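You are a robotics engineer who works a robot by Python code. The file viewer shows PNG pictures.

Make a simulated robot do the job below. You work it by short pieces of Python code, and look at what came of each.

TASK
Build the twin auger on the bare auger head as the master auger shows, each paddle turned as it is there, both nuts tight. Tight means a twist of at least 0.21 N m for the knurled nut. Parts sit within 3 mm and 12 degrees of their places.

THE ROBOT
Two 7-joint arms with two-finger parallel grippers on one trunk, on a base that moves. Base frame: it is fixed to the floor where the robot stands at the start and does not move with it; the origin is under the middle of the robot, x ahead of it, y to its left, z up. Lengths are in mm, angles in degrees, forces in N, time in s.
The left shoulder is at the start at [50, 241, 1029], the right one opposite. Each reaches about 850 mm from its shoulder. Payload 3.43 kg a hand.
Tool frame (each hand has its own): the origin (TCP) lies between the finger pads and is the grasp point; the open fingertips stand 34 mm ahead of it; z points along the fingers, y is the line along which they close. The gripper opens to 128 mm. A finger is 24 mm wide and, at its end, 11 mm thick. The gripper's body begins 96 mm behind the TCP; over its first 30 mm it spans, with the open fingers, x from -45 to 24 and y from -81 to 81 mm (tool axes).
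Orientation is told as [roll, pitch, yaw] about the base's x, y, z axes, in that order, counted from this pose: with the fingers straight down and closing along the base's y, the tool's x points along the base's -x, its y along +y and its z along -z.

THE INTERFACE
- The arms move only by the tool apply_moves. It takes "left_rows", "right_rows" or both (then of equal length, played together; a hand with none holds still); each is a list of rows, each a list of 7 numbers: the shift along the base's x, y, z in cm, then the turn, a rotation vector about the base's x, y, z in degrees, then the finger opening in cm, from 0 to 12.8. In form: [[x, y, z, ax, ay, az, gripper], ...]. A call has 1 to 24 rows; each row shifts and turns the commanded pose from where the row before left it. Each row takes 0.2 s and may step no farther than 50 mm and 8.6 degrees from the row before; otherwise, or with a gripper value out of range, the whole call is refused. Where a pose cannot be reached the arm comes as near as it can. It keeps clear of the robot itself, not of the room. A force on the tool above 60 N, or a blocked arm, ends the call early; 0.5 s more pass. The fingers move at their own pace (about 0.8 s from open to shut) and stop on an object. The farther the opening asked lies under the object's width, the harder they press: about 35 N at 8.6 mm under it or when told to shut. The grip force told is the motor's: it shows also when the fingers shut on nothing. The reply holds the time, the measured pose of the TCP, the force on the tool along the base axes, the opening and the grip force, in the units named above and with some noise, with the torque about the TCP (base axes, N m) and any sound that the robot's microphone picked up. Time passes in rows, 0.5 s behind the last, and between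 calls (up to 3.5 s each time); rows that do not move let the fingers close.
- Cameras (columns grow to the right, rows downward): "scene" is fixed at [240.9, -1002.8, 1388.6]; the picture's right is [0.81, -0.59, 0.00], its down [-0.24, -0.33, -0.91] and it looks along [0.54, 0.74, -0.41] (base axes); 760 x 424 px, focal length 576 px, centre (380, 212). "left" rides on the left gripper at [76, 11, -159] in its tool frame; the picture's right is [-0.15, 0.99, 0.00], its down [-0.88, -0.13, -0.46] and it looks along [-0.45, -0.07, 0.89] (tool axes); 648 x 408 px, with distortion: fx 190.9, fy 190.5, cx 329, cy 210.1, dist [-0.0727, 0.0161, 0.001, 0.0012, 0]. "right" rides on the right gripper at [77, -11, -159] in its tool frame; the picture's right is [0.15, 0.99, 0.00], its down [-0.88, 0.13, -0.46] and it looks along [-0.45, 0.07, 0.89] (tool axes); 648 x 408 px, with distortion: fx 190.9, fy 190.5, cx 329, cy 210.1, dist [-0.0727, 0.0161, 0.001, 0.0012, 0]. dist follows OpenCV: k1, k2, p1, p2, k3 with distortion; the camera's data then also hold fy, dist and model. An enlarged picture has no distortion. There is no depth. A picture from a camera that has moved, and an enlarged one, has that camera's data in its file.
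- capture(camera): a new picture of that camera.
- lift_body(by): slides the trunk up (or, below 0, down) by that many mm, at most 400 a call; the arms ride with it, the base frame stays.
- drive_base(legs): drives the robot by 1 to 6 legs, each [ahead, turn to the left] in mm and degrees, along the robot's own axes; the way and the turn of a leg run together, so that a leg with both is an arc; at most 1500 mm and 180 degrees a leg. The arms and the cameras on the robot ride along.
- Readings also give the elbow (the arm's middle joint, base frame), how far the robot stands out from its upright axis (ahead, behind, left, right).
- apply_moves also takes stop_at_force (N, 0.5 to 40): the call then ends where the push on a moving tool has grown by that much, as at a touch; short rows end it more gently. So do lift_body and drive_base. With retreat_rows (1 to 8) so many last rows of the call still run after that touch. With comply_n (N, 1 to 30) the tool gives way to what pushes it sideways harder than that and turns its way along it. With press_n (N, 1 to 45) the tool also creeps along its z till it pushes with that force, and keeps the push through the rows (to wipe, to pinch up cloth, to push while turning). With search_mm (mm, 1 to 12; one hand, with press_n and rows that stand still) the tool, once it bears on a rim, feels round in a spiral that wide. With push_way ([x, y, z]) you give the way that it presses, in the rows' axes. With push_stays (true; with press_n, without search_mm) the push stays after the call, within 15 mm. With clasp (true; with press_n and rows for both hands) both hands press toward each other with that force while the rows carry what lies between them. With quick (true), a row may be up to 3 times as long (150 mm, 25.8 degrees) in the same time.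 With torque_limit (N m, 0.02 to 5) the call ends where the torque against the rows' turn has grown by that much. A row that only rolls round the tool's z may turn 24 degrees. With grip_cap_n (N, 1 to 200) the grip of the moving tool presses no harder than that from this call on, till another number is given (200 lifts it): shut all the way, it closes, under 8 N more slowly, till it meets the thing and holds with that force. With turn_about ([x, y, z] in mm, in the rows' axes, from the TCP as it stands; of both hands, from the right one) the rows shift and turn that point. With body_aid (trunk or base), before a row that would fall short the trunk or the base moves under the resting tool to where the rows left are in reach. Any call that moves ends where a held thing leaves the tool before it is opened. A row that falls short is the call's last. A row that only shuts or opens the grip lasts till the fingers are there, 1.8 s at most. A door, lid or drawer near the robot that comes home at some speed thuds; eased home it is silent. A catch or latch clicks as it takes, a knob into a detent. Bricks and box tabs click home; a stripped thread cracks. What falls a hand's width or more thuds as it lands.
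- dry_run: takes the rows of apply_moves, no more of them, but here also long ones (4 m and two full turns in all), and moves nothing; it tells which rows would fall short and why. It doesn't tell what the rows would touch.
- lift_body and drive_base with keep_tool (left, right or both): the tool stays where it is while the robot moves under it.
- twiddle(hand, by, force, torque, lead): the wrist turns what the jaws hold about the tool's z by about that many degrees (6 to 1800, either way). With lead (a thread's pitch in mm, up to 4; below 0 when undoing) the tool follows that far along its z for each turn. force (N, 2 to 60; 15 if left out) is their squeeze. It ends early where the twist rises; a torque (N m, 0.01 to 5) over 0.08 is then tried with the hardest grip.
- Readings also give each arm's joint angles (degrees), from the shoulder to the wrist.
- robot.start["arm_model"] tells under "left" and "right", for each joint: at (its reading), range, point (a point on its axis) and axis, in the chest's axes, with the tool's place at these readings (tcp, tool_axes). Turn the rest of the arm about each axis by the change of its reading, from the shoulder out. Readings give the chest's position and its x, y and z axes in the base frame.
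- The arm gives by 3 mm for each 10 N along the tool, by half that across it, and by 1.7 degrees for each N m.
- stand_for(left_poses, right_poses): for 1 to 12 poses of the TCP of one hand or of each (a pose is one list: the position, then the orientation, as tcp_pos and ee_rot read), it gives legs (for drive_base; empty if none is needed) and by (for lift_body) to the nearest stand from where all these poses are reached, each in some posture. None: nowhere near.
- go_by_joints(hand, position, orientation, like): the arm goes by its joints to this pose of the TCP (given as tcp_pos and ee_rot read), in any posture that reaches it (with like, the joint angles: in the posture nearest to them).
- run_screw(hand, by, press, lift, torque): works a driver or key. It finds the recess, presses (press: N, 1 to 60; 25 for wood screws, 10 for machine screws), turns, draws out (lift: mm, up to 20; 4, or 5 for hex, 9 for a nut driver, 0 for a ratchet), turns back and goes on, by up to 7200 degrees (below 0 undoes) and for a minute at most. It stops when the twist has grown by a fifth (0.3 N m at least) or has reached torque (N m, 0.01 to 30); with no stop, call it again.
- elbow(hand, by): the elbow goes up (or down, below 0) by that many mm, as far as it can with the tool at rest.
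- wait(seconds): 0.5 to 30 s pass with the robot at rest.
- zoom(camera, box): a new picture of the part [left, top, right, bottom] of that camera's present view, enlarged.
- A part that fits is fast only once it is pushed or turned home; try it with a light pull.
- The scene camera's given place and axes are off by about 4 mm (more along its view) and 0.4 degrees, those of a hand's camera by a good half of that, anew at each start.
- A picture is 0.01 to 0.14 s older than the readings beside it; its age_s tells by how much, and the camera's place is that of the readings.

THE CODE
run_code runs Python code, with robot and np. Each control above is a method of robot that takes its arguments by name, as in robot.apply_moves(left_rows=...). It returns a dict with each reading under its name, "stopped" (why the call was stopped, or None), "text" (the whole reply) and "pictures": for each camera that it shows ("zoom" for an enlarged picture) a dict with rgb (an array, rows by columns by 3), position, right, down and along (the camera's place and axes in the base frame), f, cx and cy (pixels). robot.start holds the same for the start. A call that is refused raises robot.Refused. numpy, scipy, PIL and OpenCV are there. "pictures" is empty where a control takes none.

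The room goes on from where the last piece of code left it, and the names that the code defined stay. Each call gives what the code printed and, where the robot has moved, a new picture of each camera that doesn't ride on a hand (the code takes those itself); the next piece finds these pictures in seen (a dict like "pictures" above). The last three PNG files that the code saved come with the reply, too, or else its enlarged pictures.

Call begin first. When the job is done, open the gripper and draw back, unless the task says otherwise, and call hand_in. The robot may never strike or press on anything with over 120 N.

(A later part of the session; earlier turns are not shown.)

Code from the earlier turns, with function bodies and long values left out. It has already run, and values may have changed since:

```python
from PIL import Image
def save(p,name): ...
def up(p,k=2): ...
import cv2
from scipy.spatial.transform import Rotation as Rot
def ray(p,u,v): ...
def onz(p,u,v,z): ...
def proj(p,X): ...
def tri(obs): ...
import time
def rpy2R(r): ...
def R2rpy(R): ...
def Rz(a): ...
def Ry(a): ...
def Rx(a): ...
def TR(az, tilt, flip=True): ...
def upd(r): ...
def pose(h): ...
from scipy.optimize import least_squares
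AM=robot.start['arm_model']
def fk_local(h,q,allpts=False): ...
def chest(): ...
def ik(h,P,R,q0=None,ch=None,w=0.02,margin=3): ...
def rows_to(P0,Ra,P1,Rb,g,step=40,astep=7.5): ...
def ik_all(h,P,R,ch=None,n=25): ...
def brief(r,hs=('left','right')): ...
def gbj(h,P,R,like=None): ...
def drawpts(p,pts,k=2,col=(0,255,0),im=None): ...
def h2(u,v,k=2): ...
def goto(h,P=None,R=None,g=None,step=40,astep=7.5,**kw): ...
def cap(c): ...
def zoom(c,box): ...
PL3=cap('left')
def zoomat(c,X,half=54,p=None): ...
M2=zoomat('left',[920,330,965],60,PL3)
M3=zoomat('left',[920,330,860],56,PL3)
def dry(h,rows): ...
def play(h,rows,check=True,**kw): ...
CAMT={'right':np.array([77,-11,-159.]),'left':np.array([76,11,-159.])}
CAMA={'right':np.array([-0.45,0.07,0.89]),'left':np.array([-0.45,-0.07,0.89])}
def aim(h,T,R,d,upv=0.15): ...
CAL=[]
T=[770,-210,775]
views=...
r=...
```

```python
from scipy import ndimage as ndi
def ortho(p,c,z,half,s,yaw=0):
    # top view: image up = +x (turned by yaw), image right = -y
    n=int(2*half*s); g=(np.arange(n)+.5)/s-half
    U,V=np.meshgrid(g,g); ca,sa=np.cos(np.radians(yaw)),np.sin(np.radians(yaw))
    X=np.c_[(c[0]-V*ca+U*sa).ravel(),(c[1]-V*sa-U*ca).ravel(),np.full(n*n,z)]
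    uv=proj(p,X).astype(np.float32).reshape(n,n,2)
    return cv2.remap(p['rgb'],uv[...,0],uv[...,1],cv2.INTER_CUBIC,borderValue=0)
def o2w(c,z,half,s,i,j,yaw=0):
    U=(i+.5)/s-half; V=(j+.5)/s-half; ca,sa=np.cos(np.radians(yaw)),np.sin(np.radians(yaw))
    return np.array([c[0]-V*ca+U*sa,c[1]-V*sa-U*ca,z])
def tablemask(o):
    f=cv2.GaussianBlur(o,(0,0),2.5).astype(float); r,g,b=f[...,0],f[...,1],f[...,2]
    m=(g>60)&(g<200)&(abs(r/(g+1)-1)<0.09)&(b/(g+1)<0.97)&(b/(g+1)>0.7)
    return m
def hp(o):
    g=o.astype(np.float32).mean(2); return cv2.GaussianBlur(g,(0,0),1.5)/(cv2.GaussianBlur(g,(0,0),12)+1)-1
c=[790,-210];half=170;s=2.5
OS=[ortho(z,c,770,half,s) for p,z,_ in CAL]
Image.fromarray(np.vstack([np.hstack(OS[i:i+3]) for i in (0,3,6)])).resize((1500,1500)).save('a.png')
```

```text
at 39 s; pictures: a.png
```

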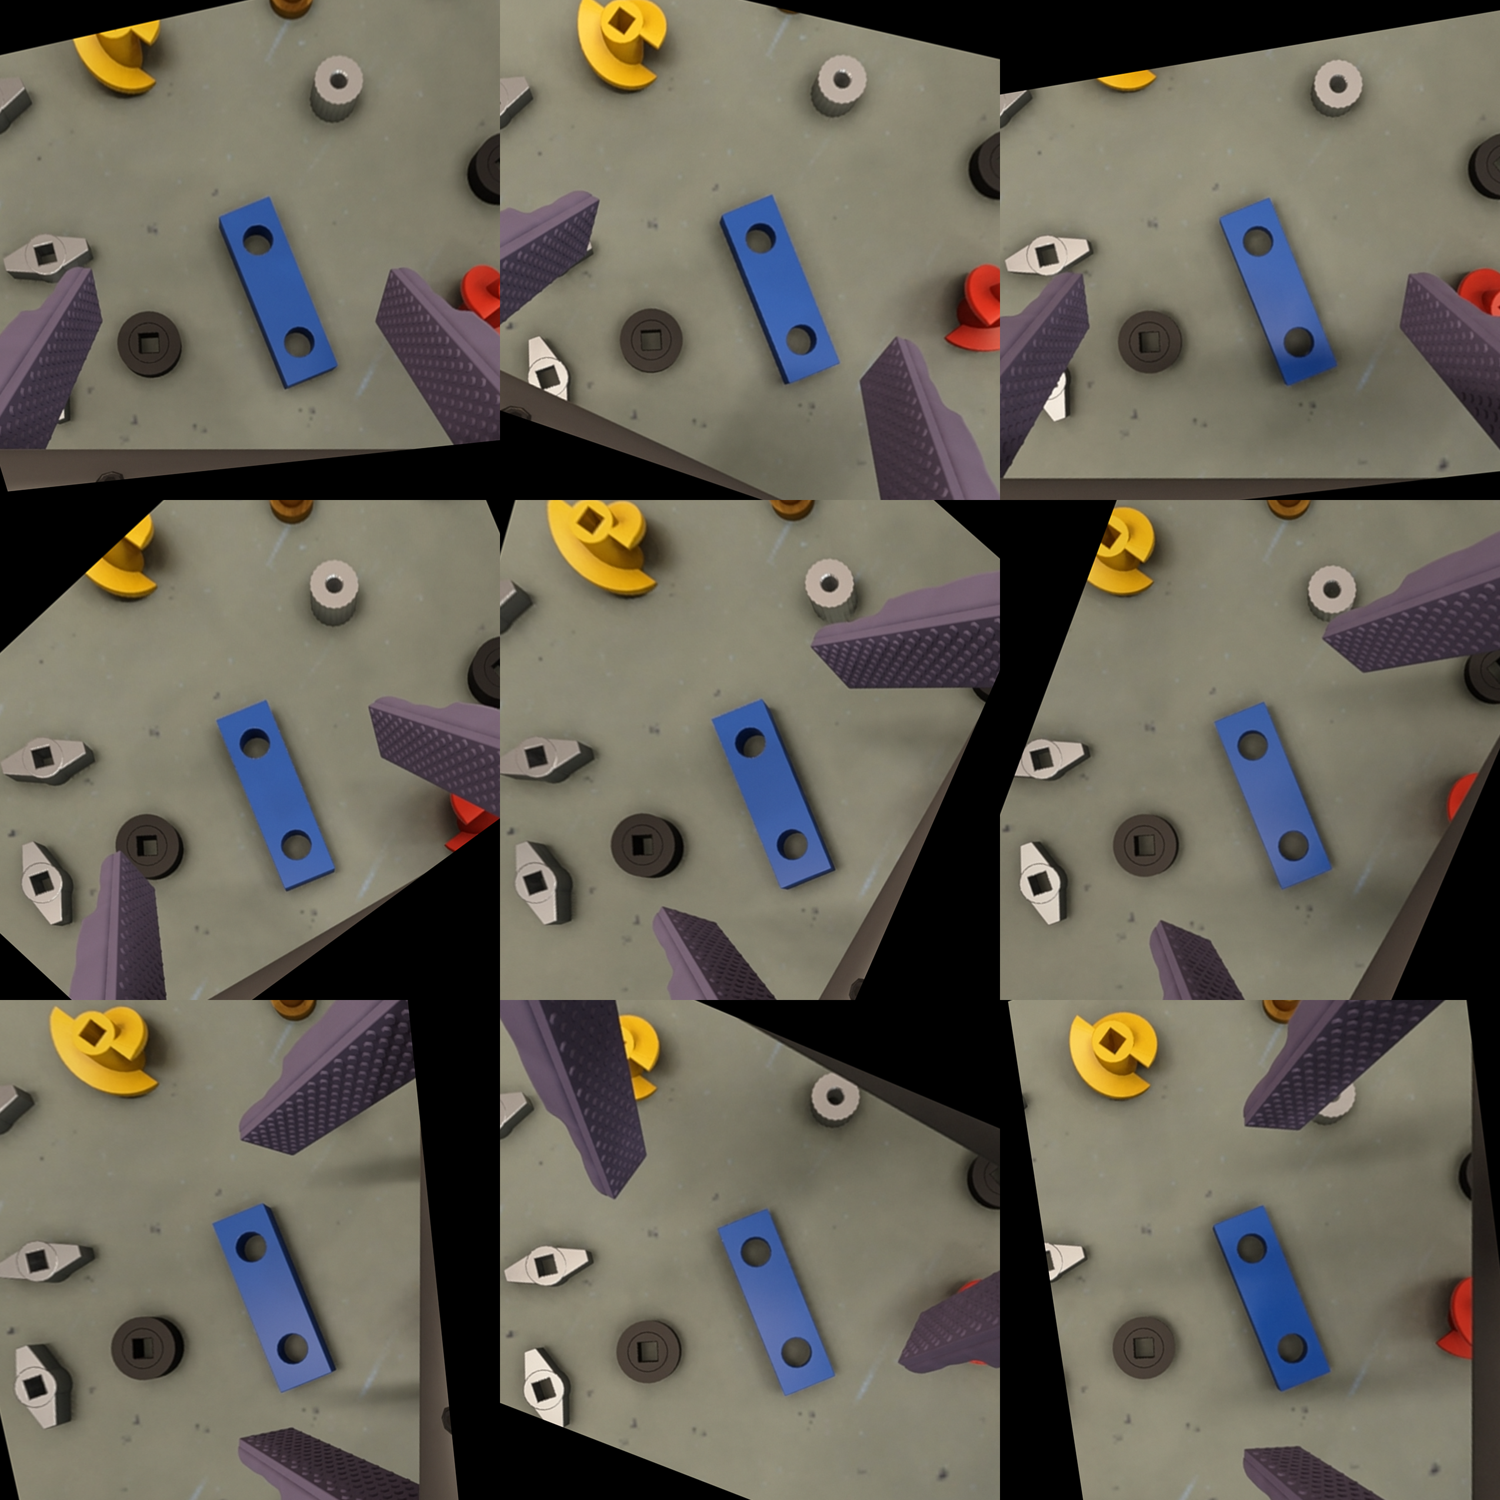

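```python
def corr(p,x):
    # x: shift (right,down,along) mm, rotvec deg in camera axes
    C=np.c_[p['right'],p['down'],p['along']]
    u,s_,vt=np.linalg.svd(C); C=u@vt
    C2=C@Rot.from_rotvec(np.radians(x[3:6])).as_matrix()
    q=dict(p); q['position']=np.array(p['position'])+C@x[:3]; q['right'],q['down'],q['along']=C2.T
    return q
def calib(pics,c,half,x0=np.zeros(6),z0=770,s=2.5,rad=20):
    OS=[ortho(corr(z,x0),c,z0,half,s) for z in pics]
    MS=[ndi.binary_erosion(tablemask(o),iterations=1) for o in OS]
    DT=[ndi.distance_transform_edt(m) for m in MS]; HP=[hp(o) for o in OS]
    feats=[]; W=14
    for a in range(len(pics)):
        m=(DT[a]>W+16).astype(np.uint8)
        pts=cv2.goodFeaturesToTrack(HP[a],40,0.03,20,mask=m,blockSize=9)
        if pts is None: continue
        for x,y in pts[:,0].astype(int):
            if any(abs(x-f[1])<18 and abs(y-f[2])<18 for f in feats): continue
            if min(x,y)<W+rad or max(x,y)>=HP[a].shape[0]-W-rad: continue
            feats.append((a,x,y))
    obs=[];X0=[]
    for a,x,y in feats:
        t=HP[a][y-W:y+W+1,x-W:x+W+1]; ob=[]
        for b in range(len(pics)):
            if DT[b][y,x]<W+10: continue
            cc=cv2.matchTemplate(HP[b][y-W-rad:y+W+rad+1,x-W-rad:x+W+rad+1],t,cv2.TM_CCOEFF_NORMED)
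            j,i=np.unravel_index(cc.argmax(),cc.shape)
            if cc[j,i]<0.8 or min(i,j)==0 or max(i,j)==2*rad: continue
            di=0.5*(cc[j,i-1]-cc[j,i+1])/(cc[j,i-1]-2*cc[j,i]+cc[j,i+1]); dj=0.5*(cc[j-1,i]-cc[j+1,i])/(cc[j-1,i]-2*cc[j,i]+cc[j+1,i])
            Xw=o2w(c,z0,half,s,x+i+di-rad,y+j+dj-rad); ob.append((b,proj(corr(pics[b],x0),Xw)[0]))
        if len(ob)>=3:
            obs+=[(len(X0),b,uv) for b,uv in ob]; X0.append(o2w(c,z0,half,s,x,y))
    fi=np.array([o[0] for o in obs]); vi=np.array([o[1] for o in obs]); uv=np.array([o[2] for o in obs])
    def res(v):
        x=v[:6]; Xs=np.zeros((len(obs),2))
        for b in set(vi):
            q=corr(pics[b],x); m=vi==b
            d=q['along']+np.outer((uv[m,0]-q['cx'])/q['f'],q['right'])+np.outer((uv[m,1]-q['cy'])/q.get('fy',q['f']),q['down'])
            Xs[m]=(q['position']+d*((v[6]-q['position'][2])/d[:,2])[:,None])[:,:2]
        mean=np.array([Xs[fi==k].mean(0) for k in range(len(X0))])
        return np.r_[(Xs-mean[fi]).ravel(),v[:3]*0.05,v[3:6]*0.5]
    sol=least_squares(res,np.r_[x0,z0],loss='soft_l1',f_scale=0.2)
    e=res(sol.x)[:-6].reshape(-1,2)
    print(len(X0),len(obs),sol.x,'med err',np.median(np.linalg.norm(e,axis=1)),'sd',0.15*np.sqrt(np.diag(np.linalg.inv(sol.jac.T@sol.jac))))
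    print([np.median(e[vi==b],axis=0).round(2).tolist() for b in sorted(set(vi))])
    return sol.x
v=calib([z for p,z,_ in CAL],c,half)
v=calib([z for p,z,_ in CAL],c,half,v[:6],v[6],rad=8)
print({k:v_ for k,v_ in CAL[0][1].items() if k!='rgb'},CAL[0][1]['rgb'].shape)
```

```text
52 352 [ -1.27  -2.24   3.65  -0.89   0.21   0.28 760.52] med err 0.6824761512803389 sd [0.19 0.25 0.99 0.04 0.03 0.06 0.09]
[[-0.29, 0.01], [1.43, -0.08], [-0.04, -0.41], [-1.61, -0.29], [0.37, 0.51], [-0.24, -0.07], [0.08, -0.2], [0.4, -0.07], [-0.16, 0.69]]
45 321 [ -0.83  -0.04  -3.16  -0.7    0.1    0.18 759.83] med err 0.5306202854076918 sd [0.18 0.22 1.02 0.03 0.03 0.06 0.08]
[[-0.29, 0.0], [1.54, -0.08], [0.01, -0.35], [-1.49, -0.31], [0.33, 0.6], [-0.32, -0.13], [0.19, -0.05], [0.34, -0.18], [-0.27, 0.51]]
{'position': array([ 635.4, -187.5, 1042.2]), 'right': array([ 0.1 , -0.99,  0.1 ]), 'down': array([-0.94, -0.13, -0.3 ]), 'along': array([ 0.31, -0.07, -0.95]), 'f': 450.5, 'cx': 310.1, 'cy': 275.7, 'age_s': 0.121} (411, 648, 3)
at 39 s; pictures: none, as the robot has not moved
```

```python
def match(pics,c,half,x0=np.zeros(6),z0=760,s=2.5,rad=20):
    OS=[ortho(corr(z,x0),c,z0,half,s) for z in pics]
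    MS=[ndi.binary_erosion(tablemask(o),iterations=1) for o in OS]
    DT=[ndi.distance_transform_edt(m) for m in MS]; HP=[hp(o) for o in OS]
    feats=[]; W=14
    for a in range(len(pics)):
        m=(DT[a]>W+16).astype(np.uint8)
        pts=cv2.goodFeaturesToTrack(HP[a],60,0.02,20,mask=m,blockSize=9)
        if pts is None: continue
        for x,y in pts[:,0].astype(int):
            if any(abs(x-f[1])<18 and abs(y-f[2])<18 for f in feats): continue
            if min(x,y)<W+rad or max(x,y)>=HP[a].shape[0]-W-rad: continue
            feats.append((a,x,y))
    obs=[];X0=[]
    for a,x,y in feats:
        t=HP[a][y-W:y+W+1,x-W:x+W+1]; ob=[]
        for b in range(len(pics)):
            if DT[b][y,x]<W+10: continue
            cc=cv2.matchTemplate(HP[b][y-W-rad:y+W+rad+1,x-W-rad:x+W+rad+1],t,cv2.TM_CCOEFF_NORMED)
            j,i=np.unravel_index(cc.argmax(),cc.shape)
            if cc[j,i]<0.8 or min(i,j)==0 or max(i,j)==2*rad: continue
            di=0.5*(cc[j,i-1]-cc[j,i+1])/(cc[j,i-1]-2*cc[j,i]+cc[j,i+1]); dj=0.5*(cc[j-1,i]-cc[j+1,i])/(cc[j-1,i]-2*cc[j,i]+cc[j+1,i])
            Xw=o2w(c,z0,half,s,x+i+di-rad,y+j+dj-rad); ob.append((b,proj(corr(pics[b],x0),Xw)[0]))
        if len(ob)>=3:
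            obs+=[(len(X0),b,uv) for b,uv in ob]; X0.append(o2w(c,z0,half,s,x,y))
    return np.array([o[0] for o in obs]),np.array([o[1] for o in obs]),np.array([o[2] for o in obs])
pics=[z for p,z,_ in CAL]
fi,vi,uv=match(pics,c,half,np.array([-1,-1,0,-0.7,0.1,0.2]))
def backp(q,uv,z):
    d=q['along']+np.outer((uv[:,0]-q['cx'])/q['f'],q['right'])+np.outer((uv[:,1]-q['cy'])/q.get('fy',q['f']),q['down'])
    return (q['position']+d*((z-q['position'][2])/d[:,2])[:,None])[:,:2]
def res(v):
    Xs=np.zeros((len(fi),2)); D=v[7:].reshape(-1,6)
    for b in set(vi):
        m=vi==b; Xs[m]=backp(corr(pics[b],v[:6]+D[b]),uv[m],v[6])
    mean=np.array([Xs[fi==k].mean(0) for k in range(fi.max()+1)])
    return np.r_[(Xs-mean[fi]).ravel(),v[:3]*0.15/2,v[3:6]*0.15/0.25,(D*np.array([.15,.15,.15,.15/.2,.15/.2,.15/.2])).ravel()]
sol=least_squares(res,np.r_[np.zeros(6),760,np.zeros(6*len(pics))],loss='soft_l1',f_scale=0.2)
print(sol.x[:7]); print(sol.x[7:].reshape(-1,6)); e=res(sol.x)[:2*len(fi)].reshape(-1,2); print(np.median(np.linalg.norm(e,axis=1)))
for p,z,(P,R) in CAL:
    C=np.c_[z['right'],z['down'],z['along']]
    print(R.T@(z['position']-P),(R.T@C)[:,2]*100,z['position']-p['position'],z['age_s'])
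```

```text
[  7.77 -48.09 299.74  -0.07   0.01   0.   790.58]
[[  1.24   0.82 -24.13  -0.01  -0.01   0.01]
 [  0.19  -1.76   3.08  -0.01  -0.01  -0.02]
 [ -2.08   0.16   3.95   0.     0.    -0.02]
 [ -0.89  -2.22 -34.97  -0.    -0.01   0.03]
 [ -0.79  -0.46 -24.77  -0.     0.     0.  ]
 [ -1.76   1.08   1.94  -0.01   0.    -0.01]
 [  3.45  -0.25 -24.43  -0.     0.01   0.  ]
 [  1.4   -0.94   4.27   0.     0.01  -0.  ]
 [  1.31   5.39   2.16  -0.01   0.     0.  ]]
0.010520634350985079
[  77.32  -10.15 -158.82] [-45.14   6.72  88.97] [0. 0. 0.] 0.121
[  76.26  -11.96 -157.13] [-44.98   6.83  89.05] [0. 0. 0.] 0.095
[  76.23  -10.73 -158.77] [-45.18   6.59  88.97] [0. 0. 0.] 0.103
[  75.64  -11.31 -157.74] [-45.11   6.61  88.99] [0. 0. 0.] 0.095
[  76.71  -10.54 -157.5 ] [-45.12   6.73  89.  ] [0. 0. 0.] 0.104
[  75.52   -9.6  -157.64] [-45.07   6.38  89.05] [0. 0. 0.] 0.113
[  76.95  -10.59 -159.52] [-45.17   6.66  88.98] [0. 0. 0.] 0.105
[  76.59  -10.76 -158.98] [-45.21   6.86  88.94] [0. 0. 0.] 0.117
[  76.44  -10.47 -157.33] [-45.36   6.86  88.86] [0. 0. 0.] 0.112
at 39 s; pictures: none, as the robot has not moved
```

```python
def ba(pics,fi,vi,uv,free=True,z0=760,sp=1,sr=0.15):
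    n=len(pics)
    def res(v,full=False):
        Xs=np.zeros((len(fi),2)); D=v[7:].reshape(-1,6) if free else np.zeros((n,6)); sc=np.zeros(len(fi))
        for b in set(vi):
            m=vi==b; q=corr(pics[b],v[:6]+D[b]); Xs[m]=backp(q,uv[m],v[6]); sc[m]=300/(q['position'][2]-v[6])
        mean=np.array([Xs[fi==k].mean(0) for k in range(fi.max()+1)])
        e=(Xs-mean[fi])*sc[:,None]
        if full: return e
        e=e/np.sqrt(np.sqrt(1+(np.linalg.norm(e,axis=1)/0.3)**2))[:,None]
        return np.r_[e.ravel(),v[:3]*0.15/2,v[3:6]*0.15/0.25,(D*np.array([.15/sp]*3+[.15/sr]*3)).ravel()]
    sol=least_squares(res,np.r_[np.zeros(6),z0,np.zeros(6*n if free else 0)])
    e=res(sol.x,True); print(sol.x[:7],'med',np.median(np.linalg.norm(e,axis=1)),'sd',0.15*np.sqrt(np.diag(np.linalg.inv(sol.jac.T@sol.jac)))[:7])
    if free: print(sol.x[7:].reshape(-1,6))
    return sol.x
Cm=Rot.from_matrix([R.T@np.c_[z['right'],z['down'],z['along']] for p,z,(P,R) in CAL]).mean().as_matrix()
tm=np.mean([R.T@(z['position']-P) for p,z,(P,R) in CAL],0); print(tm,Cm)
pics2=[]
for p,z,(P,R) in CAL:
    q=dict(z); q['position']=P+R@tm; q['right'],q['down'],q['along']=(R@Cm).T; pics2.append(q)
ba(pics,fi,vi,uv,False); ba(pics2,fi,vi,uv,False); v1=ba(pics,fi,vi,uv); v2=ba(pics2,fi,vi,uv)
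```

```text
[  76.41  -10.68 -158.16] [[ 0.15 -0.88 -0.45]
 [ 0.99  0.13  0.07]
 [-0.   -0.46  0.89]]
[ -0.81  -1.34  -6.2   -0.98   0.1    0.15 759.95] med 0.6309835150263492 sd [0.17 0.18 0.82 0.03 0.02 0.05 0.07]
[ -2.11   0.91  -9.82  -0.82   0.18   0.86 757.85] med 0.6020407568808365 sd [0.18 0.18 0.7  0.02 0.02 0.05 0.07]
[ -0.71   1.74   1.02  -0.4    0.12   0.06 758.23] med 0.09320418155031111 sd [0.5  0.65 1.89 0.06 0.06 0.15 1.71]
[[-0.08 -0.41  0.69 -0.05  0.02  0.02]
 [ 0.7   0.5  -0.59 -0.17 -0.01 -0.1 ]
 [-0.96  0.44  0.63  0.13  0.12  0.02]
 [ 0.78 -1.29 -0.3  -0.07 -0.04  0.1 ]
 [ 0.05  0.98  0.41 -0.02 -0.05  0.08]
 [-0.19 -0.59 -0.61 -0.1   0.07 -0.02]
 [-0.4   0.17  1.16 -0.01  0.02 -0.02]
 [-0.3  -0.27 -0.11  0.07 -0.02 -0.06]
 [ 0.23  0.9  -1.02  0.08 -0.06  0.  ]]
[ -0.88   1.98   0.67  -0.4    0.12   0.05 757.85] med 0.0939916055657013 sd [0.5  0.65 1.89 0.06 0.06 0.15 1.71]
[[ 0.69 -0.57 -0.29 -0.04  0.04  0.04]
 [-0.19  0.19  0.26 -0.08  0.06 -0.02]
 [-0.97  0.96  0.19  0.12  0.07 -0.03]
 [ 0.04 -0.73  0.36 -0.05 -0.09 -0.02]
 [ 0.12  0.54  0.84 -0.   -0.03 -0.03]
 [ 0.38 -0.29  0.27 -0.08 -0.06  0.16]
 [-0.4   0.28 -0.22 -0.01 -0.   -0.05]
 [-0.2  -0.39 -0.97  0.04  0.06  0.04]
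 [ 0.32  0.5  -0.28 -0.03  0.01 -0.08]]
at 39 s; pictures: none, as the robot has not moved
```

```python
pics3=[]
for a,b in zip(pics,pics2):
    q=dict(a)
    for k in ('position','right','down','along'): q[k]=(np.array(a[k])+np.array(b[k]))/2
    pics3.append(q)
v3=ba(pics3,fi,vi,uv)
def ikm(h,P,R,ch,q0):
    c,C=ch; Pl=C.T@(np.array(P)-c); Rl=C.T@R
    rg=np.array(AM[h]['range']); lo=rg[:,0]; hi=rg[:,1]
    def f(q):
        p,r=fk_local(h,q); m=np.minimum(q-lo,hi-q)
        return np.r_[p-Pl,Rot.from_matrix(r@Rl.T).as_rotvec()*300,0.02*np.maximum(0,35-m)]
    s=least_squares(f,np.clip(q0,lo+1,hi-1),bounds=(lo,hi),max_nfev=40); e=f(s.x); q=s.x
    err=np.linalg.norm(e[:6])
    return q,(np.min(np.minimum(q-lo,hi-q)) if err<1 else -err)
def CH(x,y,hd,z=1028): return np.array([x,y,z],float),Rz(hd)
def gp(X,R,zt=22): return np.array(X,float)-R@np.array([0,0,zt])
tests=[([738,134,810],6),([738,134,1060],6),([738,134,810],26),([738,134,1060],26),([745,59,810],51),([745,59,1060],51),([745,59,810],96),([745,59,1060],96)]
t0=time.time()
for st in [(200,0,0),(300,0,6),(340,0,6),(300,-100,20),(300,100,6),(340,-100,6),(340,0,6,1128)]:
    out=[]
    for X,az in tests:
        R=TR(az,45); q,m=ikm('right',gp(X,R),R,CH(*st),np.array([90,40,-70,100,-100,80,60-az])); out.append(round(m))
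    print(st,out,round(time.time()-t0))
```

```text
[ -0.79   1.86   0.84  -0.4    0.12   0.05 758.04] med 0.09353444408183237 sd [0.5  0.65 1.89 0.06 0.06 0.15 1.71]
[[ 0.31 -0.49  0.2  -0.05  0.03  0.03]
 [ 0.25  0.35 -0.17 -0.13  0.02 -0.06]
 [-0.97  0.7   0.41  0.12  0.09 -0.  ]
 [ 0.41 -1.01  0.03 -0.06 -0.07  0.04]
 [ 0.08  0.76  0.63 -0.01 -0.04  0.02]
 [ 0.1  -0.44 -0.17 -0.09  0.01  0.07]
 [-0.4   0.23  0.47 -0.01  0.01 -0.03]
 [-0.25 -0.33 -0.54  0.05  0.02 -0.01]
 [ 0.28  0.7  -0.65  0.02 -0.02 -0.04]]
(200, 0, 0) [16, 15, 27, 26, 42, 40, 43, 29] 0
(300, 0, 6) [16, 21, 27, 33, 15, 30, 40, 34] 1
(340, 0, 6) [11, 20, 22, 32, 8, 24, 31, 35] 1
(300, -100, 20) [14, 15, 25, 28, 16, 31, 35, 35] 1
(300, 100, 6) [18, 27, 10, 26, 7, 23, 36, 30] 2
(340, -100, 6) [-4, 2, 9, 14, 23, 35, 41, 38] 2
(340, 0, 6, 1128) [11, 17, 13, 26, 8, 12, 36, 34] 2
at 39 s; pictures: none, as the robot has not moved
```

```python
XC={'right':v3[:6].copy(),'left':np.zeros(6)}
ZT=758.0
def fix(p,h='right'):
    # mean of the picture's own place and the one from the TCP reading, then the mount correction
    q=dict(p)
    if h=='right':
        P,R=pose(h); q['position']=(np.array(p['position'])+P+R@tm)/2
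        C=(np.c_[p['right'],p['down'],p['along']]+R@Cm)/2; q['right'],q['down'],q['along']=C.T
    q=corr(q,XC[h]); q['tcp']=pose(h); return q
def look(X,half=54,h='right'):
    p=cap(h); return fix(zoomat(h,X,half,corr(p,XC[h])),h)
r=goto('right',[640,-200,1080],TR(40,45))
r=upd(robot.drive_base(legs=[[70,0]])); brief(r,['right']); print(r['chest position'],r['chest axes'])
SH=[]
for X,az,tilt in (([745,59,1060],96,45),([745,59,1060],51,45),([738,134,1060],26,45),([738,134,1060],6,45)):
    R=TR(az,tilt); X=np.array(X)-Rz(az)@np.array([35,0,0]); r=goto('right',gp(X,R),R); upd(robot.wait(seconds=0.5))
    SH.append((fix(cap('right')),look([738,134,1000]),look([745,59,1000]))); print(np.round(r['right_joint angles']))
up(SH[0][0]).save('a.png'); up(SH[0][2]).save('b.png'); up(SH[3][1]).save('c.png')
```

```text
t 42.6 stop=None
 r P [710.1, -200.2, 1080.1] rot [0.3, 44.8, -140.0] F [0.8, 0.7, 1.0] T [0.03, 0.01, -0.02] gap 127.7 gf 0.0 q [114, 67, -70, 118, -74, 78, 19]
[273.1, -0.2, 1023.6] [[1.0, 0.001, -0.0002], [-0.001, 1.0, 0.0], [0.0002, 0.0, 1.0]]
[102.  26. -67.  77. -57.  84. -35.]
[118.  33. -80. 110. -83.  67.  34.]
[131.   8. -86. 102. -92.  76.  75.]
[137.  -6. -89.  90. -88.  87.  92.]
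at 51 s; pictures: scene, a.png, b.png, c.png
```

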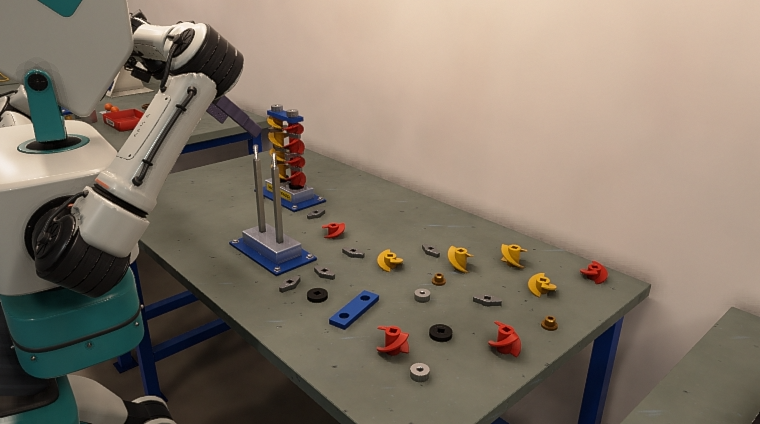

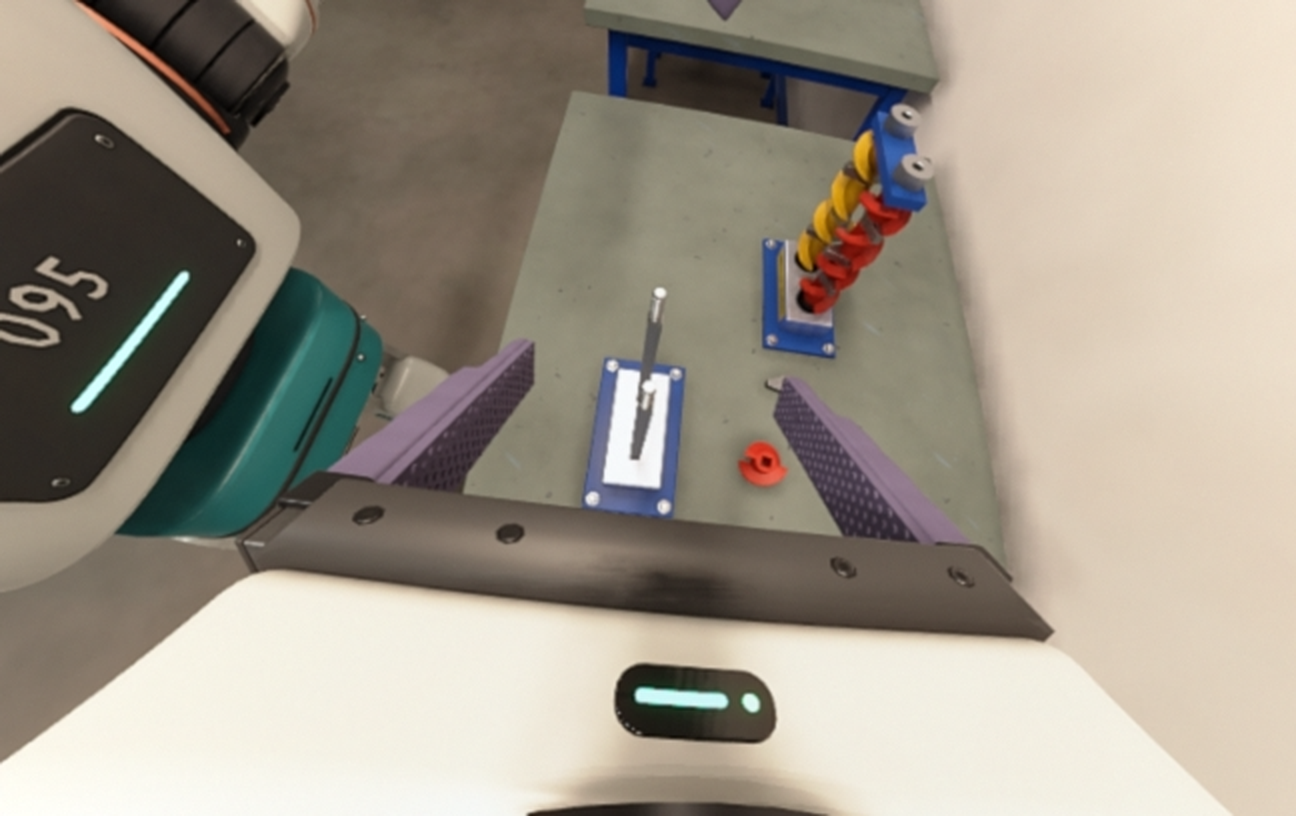

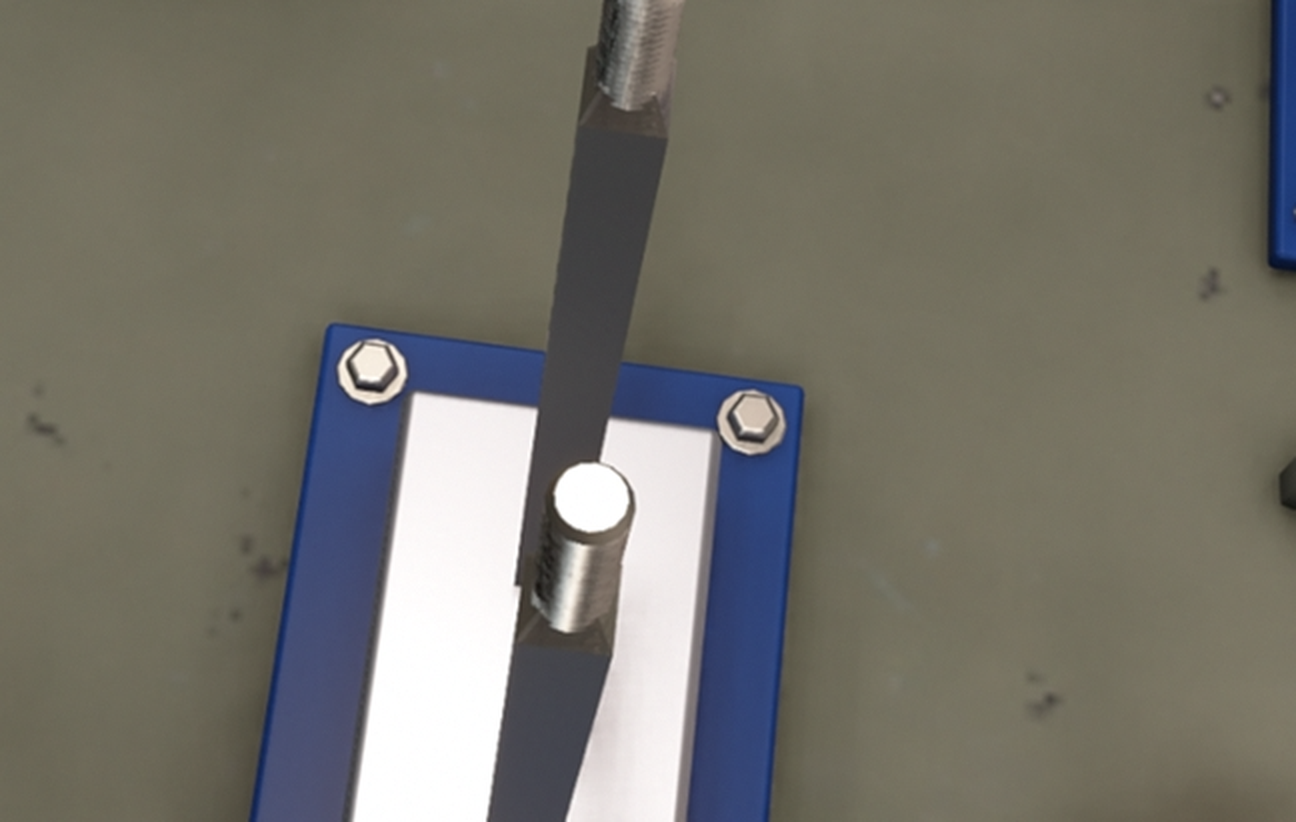

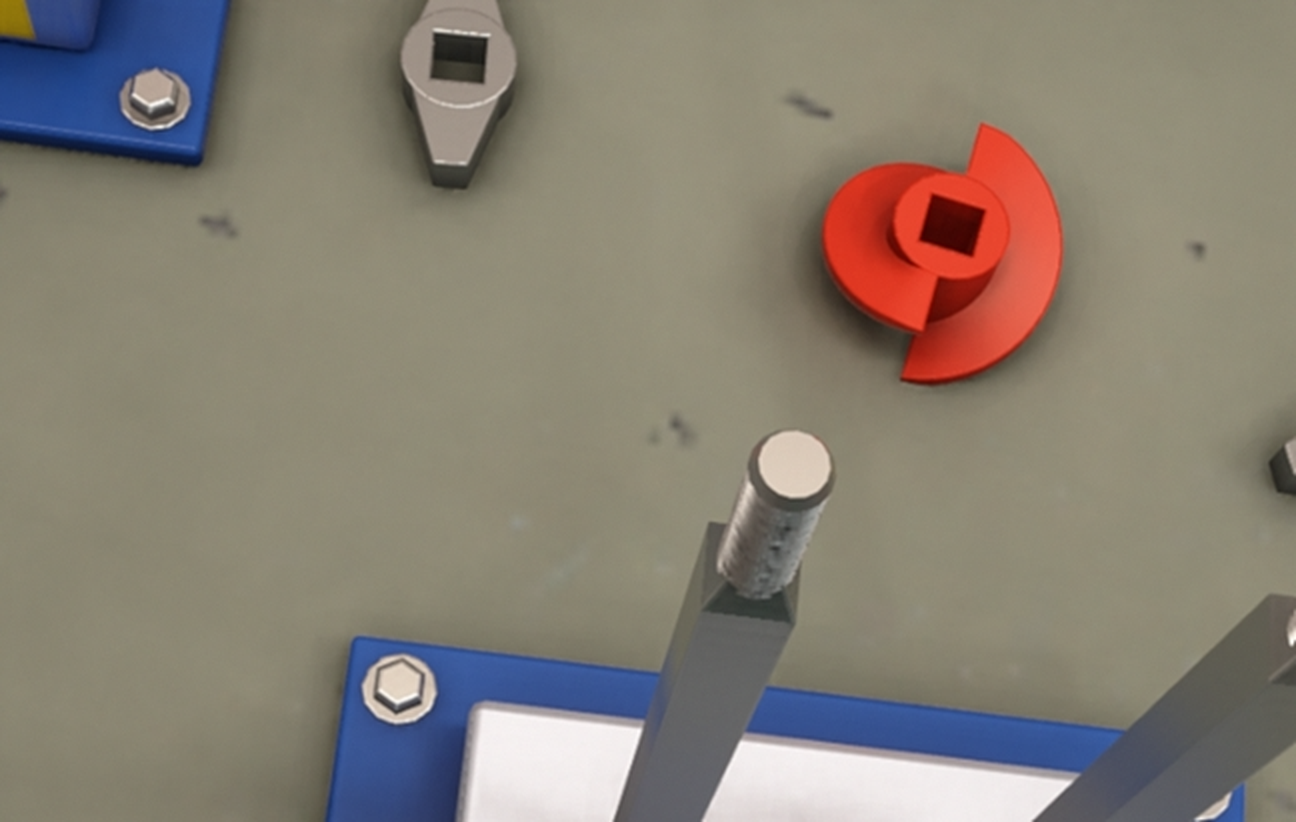

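```python
def sample(img,uv):
    return np.stack([ndi.map_coordinates(img[...,k],[uv[...,1],uv[...,0]],order=1,mode='nearest') for k in range(3)],-1)
def edgefit(pics,model,x0,free=None,rads=(8,4,2.5),prior=None,verbose=False,minmag=4):
    # model(x)->list of (points Nx3, tangents Nx3); fits to the strongest colour edge along each normal
    x=np.array(x0,float); free=list(range(len(x))) if free is None else free
    ims=[cv2.GaussianBlur(p['rgb'].astype(np.float32),(0,0),0.7) for p in pics]
    for rad in rads:
        data=[]
        for p,im in zip(pics,ims):
            X,Tn=model(x,p); uv=proj(p,X); t=proj(p,X+0.2*Tn)-uv; t/=np.linalg.norm(t,axis=1)[:,None]+1e-9; nn=np.c_[-t[:,1],t[:,0]]
            s=np.arange(-rad-0.5,rad+0.51,0.25)
            prof=sum(sample(im,uv[:,None]+s[None,:,None]*nn[:,None]+k*t[:,None]) for k in (-1,0,1))/3
            g=np.linalg.norm(prof[:,4:]-prof[:,:-4],axis=2); sm=s[2:-2]
            j=(g*np.exp(-0.5*(sm/(rad*1.2))**2)).argmax(1); mag=g[np.arange(len(j)),j]
            off=np.array([ (lambda w,ss:(w*ss).sum()/(w.sum()+1e-9))(np.maximum(g[i,max(0,j[i]-4):j[i]+5]-0.6*mag[i],0),sm[max(0,j[i]-4):j[i]+5]) for i in range(len(j))])
            H,W=im.shape[:2]
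            ok=(mag>minmag)&(uv[:,0]>2)&(uv[:,0]<W-3)&(uv[:,1]>2)&(uv[:,1]<H-3)
            data.append((uv+off[:,None]*nn,nn,ok*np.minimum(1,mag/15)))
        xs=x.copy()
        def res(v):
            y=xs.copy(); y[free]=v; out=[]
            for p,(q,nn,w) in zip(pics,data):
                out.append(((proj(p,model(y,p)[0])-q)*nn).sum(1)*w)
            if prior is not None: out.append(prior(y))
            return np.concatenate(out)
        sol=least_squares(res,x[free],loss='cauchy',f_scale=max(0.4,rad/5)); x[free]=sol.x
    e=res(sol.x); ww=np.concatenate([d[2] for d in data]); e=e[:len(ww)]
    return x,float(np.mean((np.abs(e)<0.7)&(ww>0)))
def circ(c,r,n=40,a0=0,a1=360):
    a=np.radians(np.linspace(a0,a1,n,endpoint=False)); return np.array(c)+r*np.c_[np.cos(a),np.sin(a),0*a],np.c_[-np.sin(a),np.cos(a),0*a]
def seg(a,b,n=10,m=0.1):
    a=np.array(a,float);b=np.array(b,float); t=np.linspace(m,1-m,n)[:,None]; return a+(b-a)*t,np.tile((b-a)/np.linalg.norm(b-a),(n,1))
def cat(*L): return np.vstack([l[0] for l in L]),np.vstack([l[1] for l in L])
def rect(a,b,z=0,n=10,m=0.1):
    c=[(a,b,z),(-a,b,z),(-a,-b,z),(a,-b,z)]; return cat(*[seg(c[i],c[(i+1)%4],n,m) for i in range(4)])
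def xf(m,R,t): return m[0]@R.T+np.array(t),m[1]@R.T
def crop(p,X,half=100,k=2,pts=None,col=(0,255,0)):
    u,v=proj(p,X)[0]; u=int(round(u))-half; v=int(round(v))-half
    im=np.array(Image.fromarray(p['rgb']).crop((u,v,u+2*half,v+2*half)).resize((int(2*half*k),int(2*half*k)),Image.BICUBIC))
    if pts is not None:
        for a,b in proj(p,pts): cv2.circle(im,(int(round(((a-u+.5)*k-.5)*4)),int(round(((b-v+.5)*k-.5)*4))),4,col,-1,cv2.LINE_AA,2)
    return im
def mont(L,n=4,name='a.png'):
    h=max(l.shape[0] for l in L); w=max(l.shape[1] for l in L); m=(len(L)+n-1)//n
    out=np.zeros((h*m,w*min(n,len(L)),3),np.uint8)
    for i,l in enumerate(L): out[i//n*h:i//n*h+l.shape[0],i%n*w:i%n*w+l.shape[1]]=l
    Image.fromarray(out).save(name)
for z in (1000,1005,1010): print(onz(SH[0][2],*h2(591,497),z),onz(SH[3][1],*h2(794,464),z))
mont([crop(s[1],[738,134,1000],90) for s in SH]+[crop(s[2],[745,59,1000],90) for s in SH])
```

```text
[ 740.7    48.33 1000.  ] [ 736.12  116.13 1000.  ]
[ 740.76   46.23 1005.  ] [ 733.84  116.48 1005.  ]
[ 740.81   44.13 1010.  ] [ 731.57  116.83 1010.  ]
at 51 s; pictures: a.png
```

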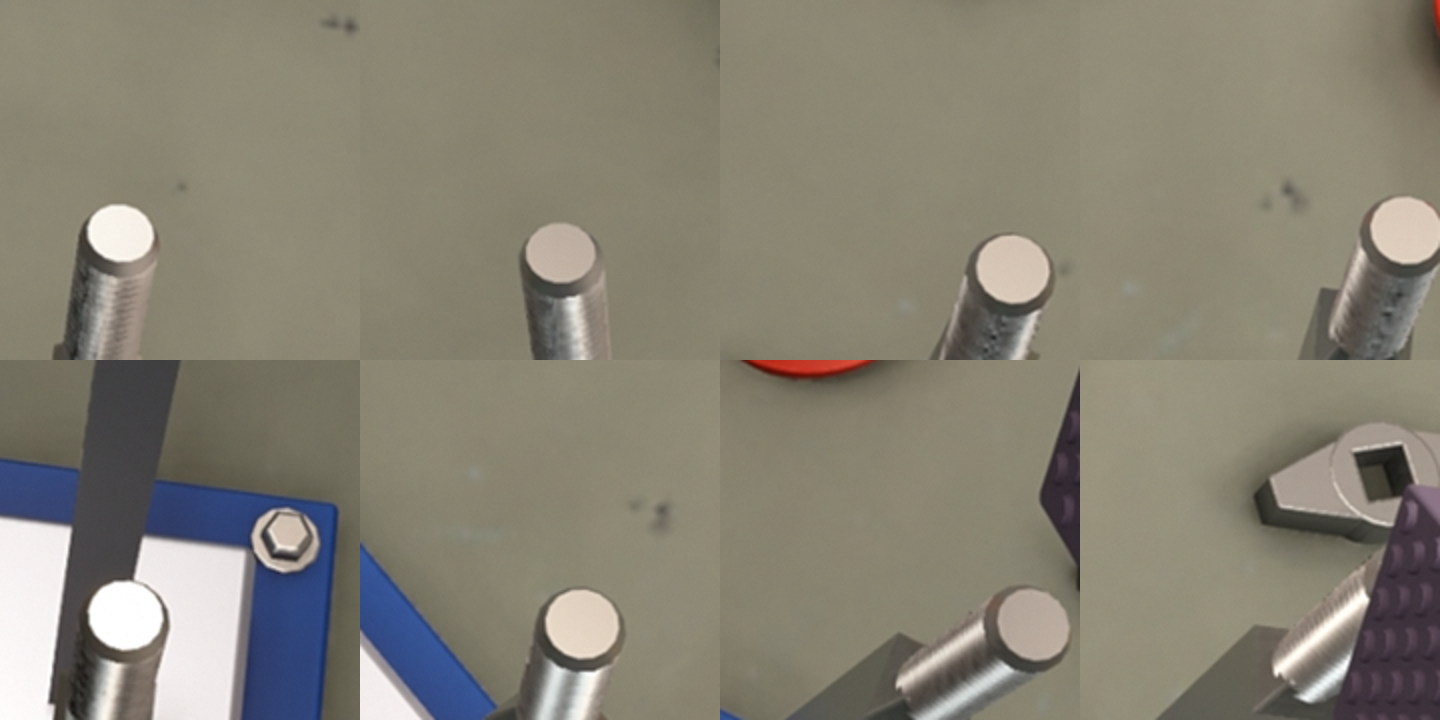

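```python
def uncrop(p,X,half,k,a,b):
    u,v=proj(p,X)[0]; u=int(round(u))-half; v=int(round(v))-half
    return (p,u+(a+.5)/k-.5,v+(b+.5)/k-.5)
oL=[uncrop(s[1],[738,134,1000],90,2,a%360,b%360) for s,(a,b) in zip(SH,[(120,234),(560,252),(1012,269),(1405,229)])]
oR=[uncrop(s[2],[745,59,1000],90,2,a%360,b%360) for s,(a,b) in zip(SH,[(126,615),(581,623),(1033,623)])]
tL,e=tri(oL); print(tL,e); tR,e=tri(oR); print(tR,e); print(np.linalg.norm(tL-tR),np.degrees(np.arctan2(tR[0]-tL[0],tL[1]-tR[1])))
mtip=lambda x,p: circ(x[:3],x[3],32)
for o in oL+oR:
    X=onz(*o,1000); x,q=edgefit([o[0]],mtip,np.r_[X,4],[0,1,3],rads=(2.5,2,2)); print(x,q)
```

```text
[ 732.01  116.95 1009.99] [0.5, 0.9, 0.6, 0.3]
[ 740.33   44.2  1010.54] [0.6, 0.8, 0.7]
73.22959991262015 6.52208676528031
[ 732.    124.15 1000.      4.24] 1.0
[ 734.85  123.79 1000.      4.21] 1.0
[ 736.04  117.39 1000.      4.22] 1.0
[ 736.13  116.13 1000.      4.22] 1.0
[ 740.7    48.32 1000.      4.23] 1.0
[ 743.47   47.82 1000.      4.22] 1.0
[ 744.62   41.31 1000.      4.22] 1.0
at 51 s; pictures: none, as the robot has not moved
```

```python
D=v3[7:].reshape(-1,6)
CP=[corr(p,v3[:6]+D[i]) for i,p in enumerate(pics3)]
p0=CP[0]
def mbridge(x,p): return xf(cat(rect(x[4],x[5],0,14),circ([x[6],0,0],x[7],24),circ([-x[6],0,0],x[7],24)),Rz(x[3]),x[:3])
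a=onz(p0,*h2(669,360),770); b=onz(p0,*h2(737,562),770); d=a-b
xb,q=edgefit(CP,mbridge,np.r_[(a+b)/2,np.degrees(np.arctan2(d[1],d[0])),60,18,36.5,10],rads=(5,3,2)); print('bridge',xb,q)
def mspacer(x,p): return xf(cat(rect(x[4],x[4],0,8),circ([0,0,0],x[5],30),circ([0,0,0],x[6],30)),Rz(x[3]),x[:3])
a=onz(p0,*h2(417,521),768)
xs,q=edgefit([CP[i] for i in (0,1,2,4,5,6,7,8)],mspacer,np.r_[a,2,6.5,13,20.5],rads=(3,2,2),minmag=2); print('spacer',xs,q)
def mpad(x,p):
    h,r,L,w,w0=x[4:9]; x0=np.sqrt(r*r-w0*w0)
    return xf(cat(rect(h,h,0,8),circ([0,0,0],r,30),*[seg([s*L,-w,0],[s*L,w,0],5) for s in (1,-1)],*[seg([s*L,t*w,0],[s*x0,t*w0,0],8) for s in (1,-1) for t in (1,-1)]),Rz(x[3]),x[:3])
a=onz(p0,*h2(235,323),768); d=onz(p0,*h2(146,328),768)-a
xp,q=edgefit([CP[i] for i in (0,2,3,7)],mpad,np.r_[a,np.degrees(np.arctan2(d[1],d[0])),6.5,13,29,4.5,10],rads=(3,2,2)); print('pad',xp,q)
def mnut(x,p): return cat(circ(x[:3],x[3],40),circ(x[:3],x[4],20))
a=onz(p0,*h2(832,133),776)
xn,q=edgefit([CP[i] for i in (0,1,2,3,4,5,7)],mnut,np.r_[a,16,5.5],rads=(4,2,2)); print('nut',xn,q)
mont([crop(CP[i],x[:3],hf,180/hf,m(x,None)[0]) for m,x,hf in ((mbridge,xb,120),(mspacer,xs,45),(mpad,xp,60),(mnut,xn,45)) for i in (0,2,7)],3)
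```

```text
bridge [ 757.43 -229.65  770.02   22.05   61.35   18.32   36.88   10.23] 0.9989316239316239
spacer [ 723.51 -141.9   767.84    2.27    7.04   12.74   21.47] 0.8709239130434783
code29:12: RuntimeWarning: invalid value encountered in sqrt
  h,r,L,w,w0=x[4:9]; x0=np.sqrt(r*r-w0*w0)
pad [782.11 -73.31 770.14 103.85   6.58  13.45  28.35   3.98  10.56] 0.9158653846153846
nut [ 896.68 -269.71  772.     15.99    5.8 ] 0.9119047619047619
at 51 s; pictures: a.png
```

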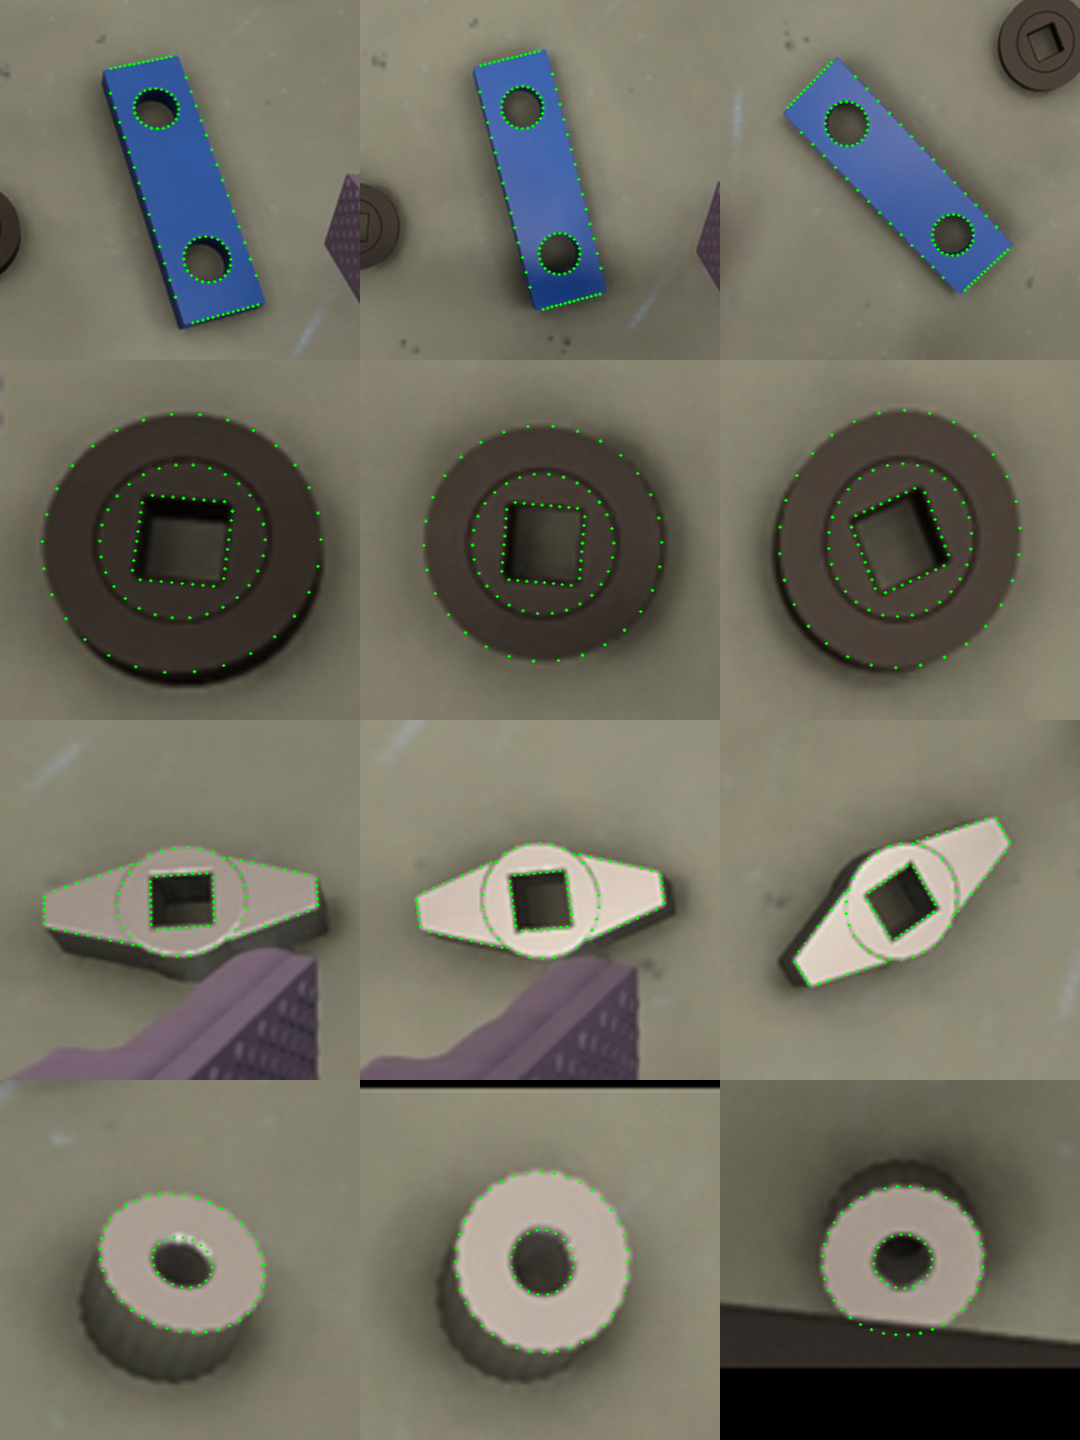

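```python
r=goto('right',[690,-100,1080],TR(20,45))
CAL2=[]
R=TR(10,45)
for P in ([720,-130,960],[740,-130,880],[740,-300,880],[820,-220,880],[720,-220,850]):
    goto('right',P,R); upd(robot.wait(seconds=0.5)); p=cap('right'); z=zoomat('right',[780,-210,765],140,p)
    Pp,Rp=pose('right'); q=dict(z); q['position']=(np.array(z['position'])+Pp+Rp@tm)/2
    C=(np.c_[z['right'],z['down'],z['along']]+Rp@Cm)/2; q['right'],q['down'],q['along']=C.T; CAL2.append(q)
allp=pics3+CAL2
fi,vi,uv=match(allp,c,half,XC['right'],758)
v4=ba(allp,fi,vi,uv,sp=0.6,sr=0.08)
r=goto('right',[815,-175,815],R,g=0); r=play('right',[[0,0,0,0,0,0,0]]*3); brief(r,['right'])
r=play('right',[[0,0,-0.2,0,0,0,0]]*16,stop_at_force=2); brief(r,['right'])
```

```text
[ -0.69   0.62   6.09  -0.41   0.13   0.03 759.63] med 0.09928704297597549 sd [0.29 0.31 1.05 0.03 0.03 0.09 0.93]
[[ 0.34 -0.25 -0.26  0.    0.02  0.02]
 [ 0.42  0.55 -0.11 -0.1   0.   -0.08]
 [-0.59  0.67  0.46  0.07  0.02 -0.02]
 [ 0.26 -0.85 -0.49  0.   -0.05  0.02]
 [-0.05  0.52  0.26  0.01 -0.04  0.01]
 [-0.12 -0.09  0.01 -0.04  0.02  0.06]
 [-0.26  0.02  0.13  0.02 -0.   -0.04]
 [ 0.08 -0.35 -0.45  0.04  0.   -0.02]
 [ 0.03  0.84 -0.47  0.01  0.01 -0.04]
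 [ 0.37  0.01  0.55 -0.01 -0.    0.01]
 [-0.68 -0.31  0.53 -0.03 -0.01  0.03]
 [ 0.36  0.22 -0.25 -0.01  0.01  0.04]
 [ 0.32 -0.59  0.17  0.    0.06  0.03]
 [-0.57 -0.34  0.47 -0.01 -0.04 -0.  ]]
t 62.4 stop=None
 r P [816.7, -173.0, 811.4] rot [0.0, 44.7, -170.1] F [-1.2, 0.4, -0.2] T [0.02, 0.0, 0.0] gap 0.0 gf 24.4 q [101, 50, -112, 121, -137, 58, 80]
STOPPED stopped in row 13 (right hand): the force on the tool changed by as much as was asked; the commanded pose now lies on the row's line, as far along as the tool got
t 65.4 stop=stopped in row 13 (right hand): the force on the tool changed by as much as was asked; the commanded pose now lies on the row's line, as far along as the tool got
 r P [816.0, -172.8, 792.6] rot [0.0, 44.7, -170.1] F [-0.7, -0.4, -0.6] T [-0.02, -0.02, -0.01] gap 0.0 gf 25.0 q [98, 50, -112, 120, -140, 58, 81]
at 65 s; pictures: scene, 165_zoom.png, 170_zoom.png, 175_zoom.png
```

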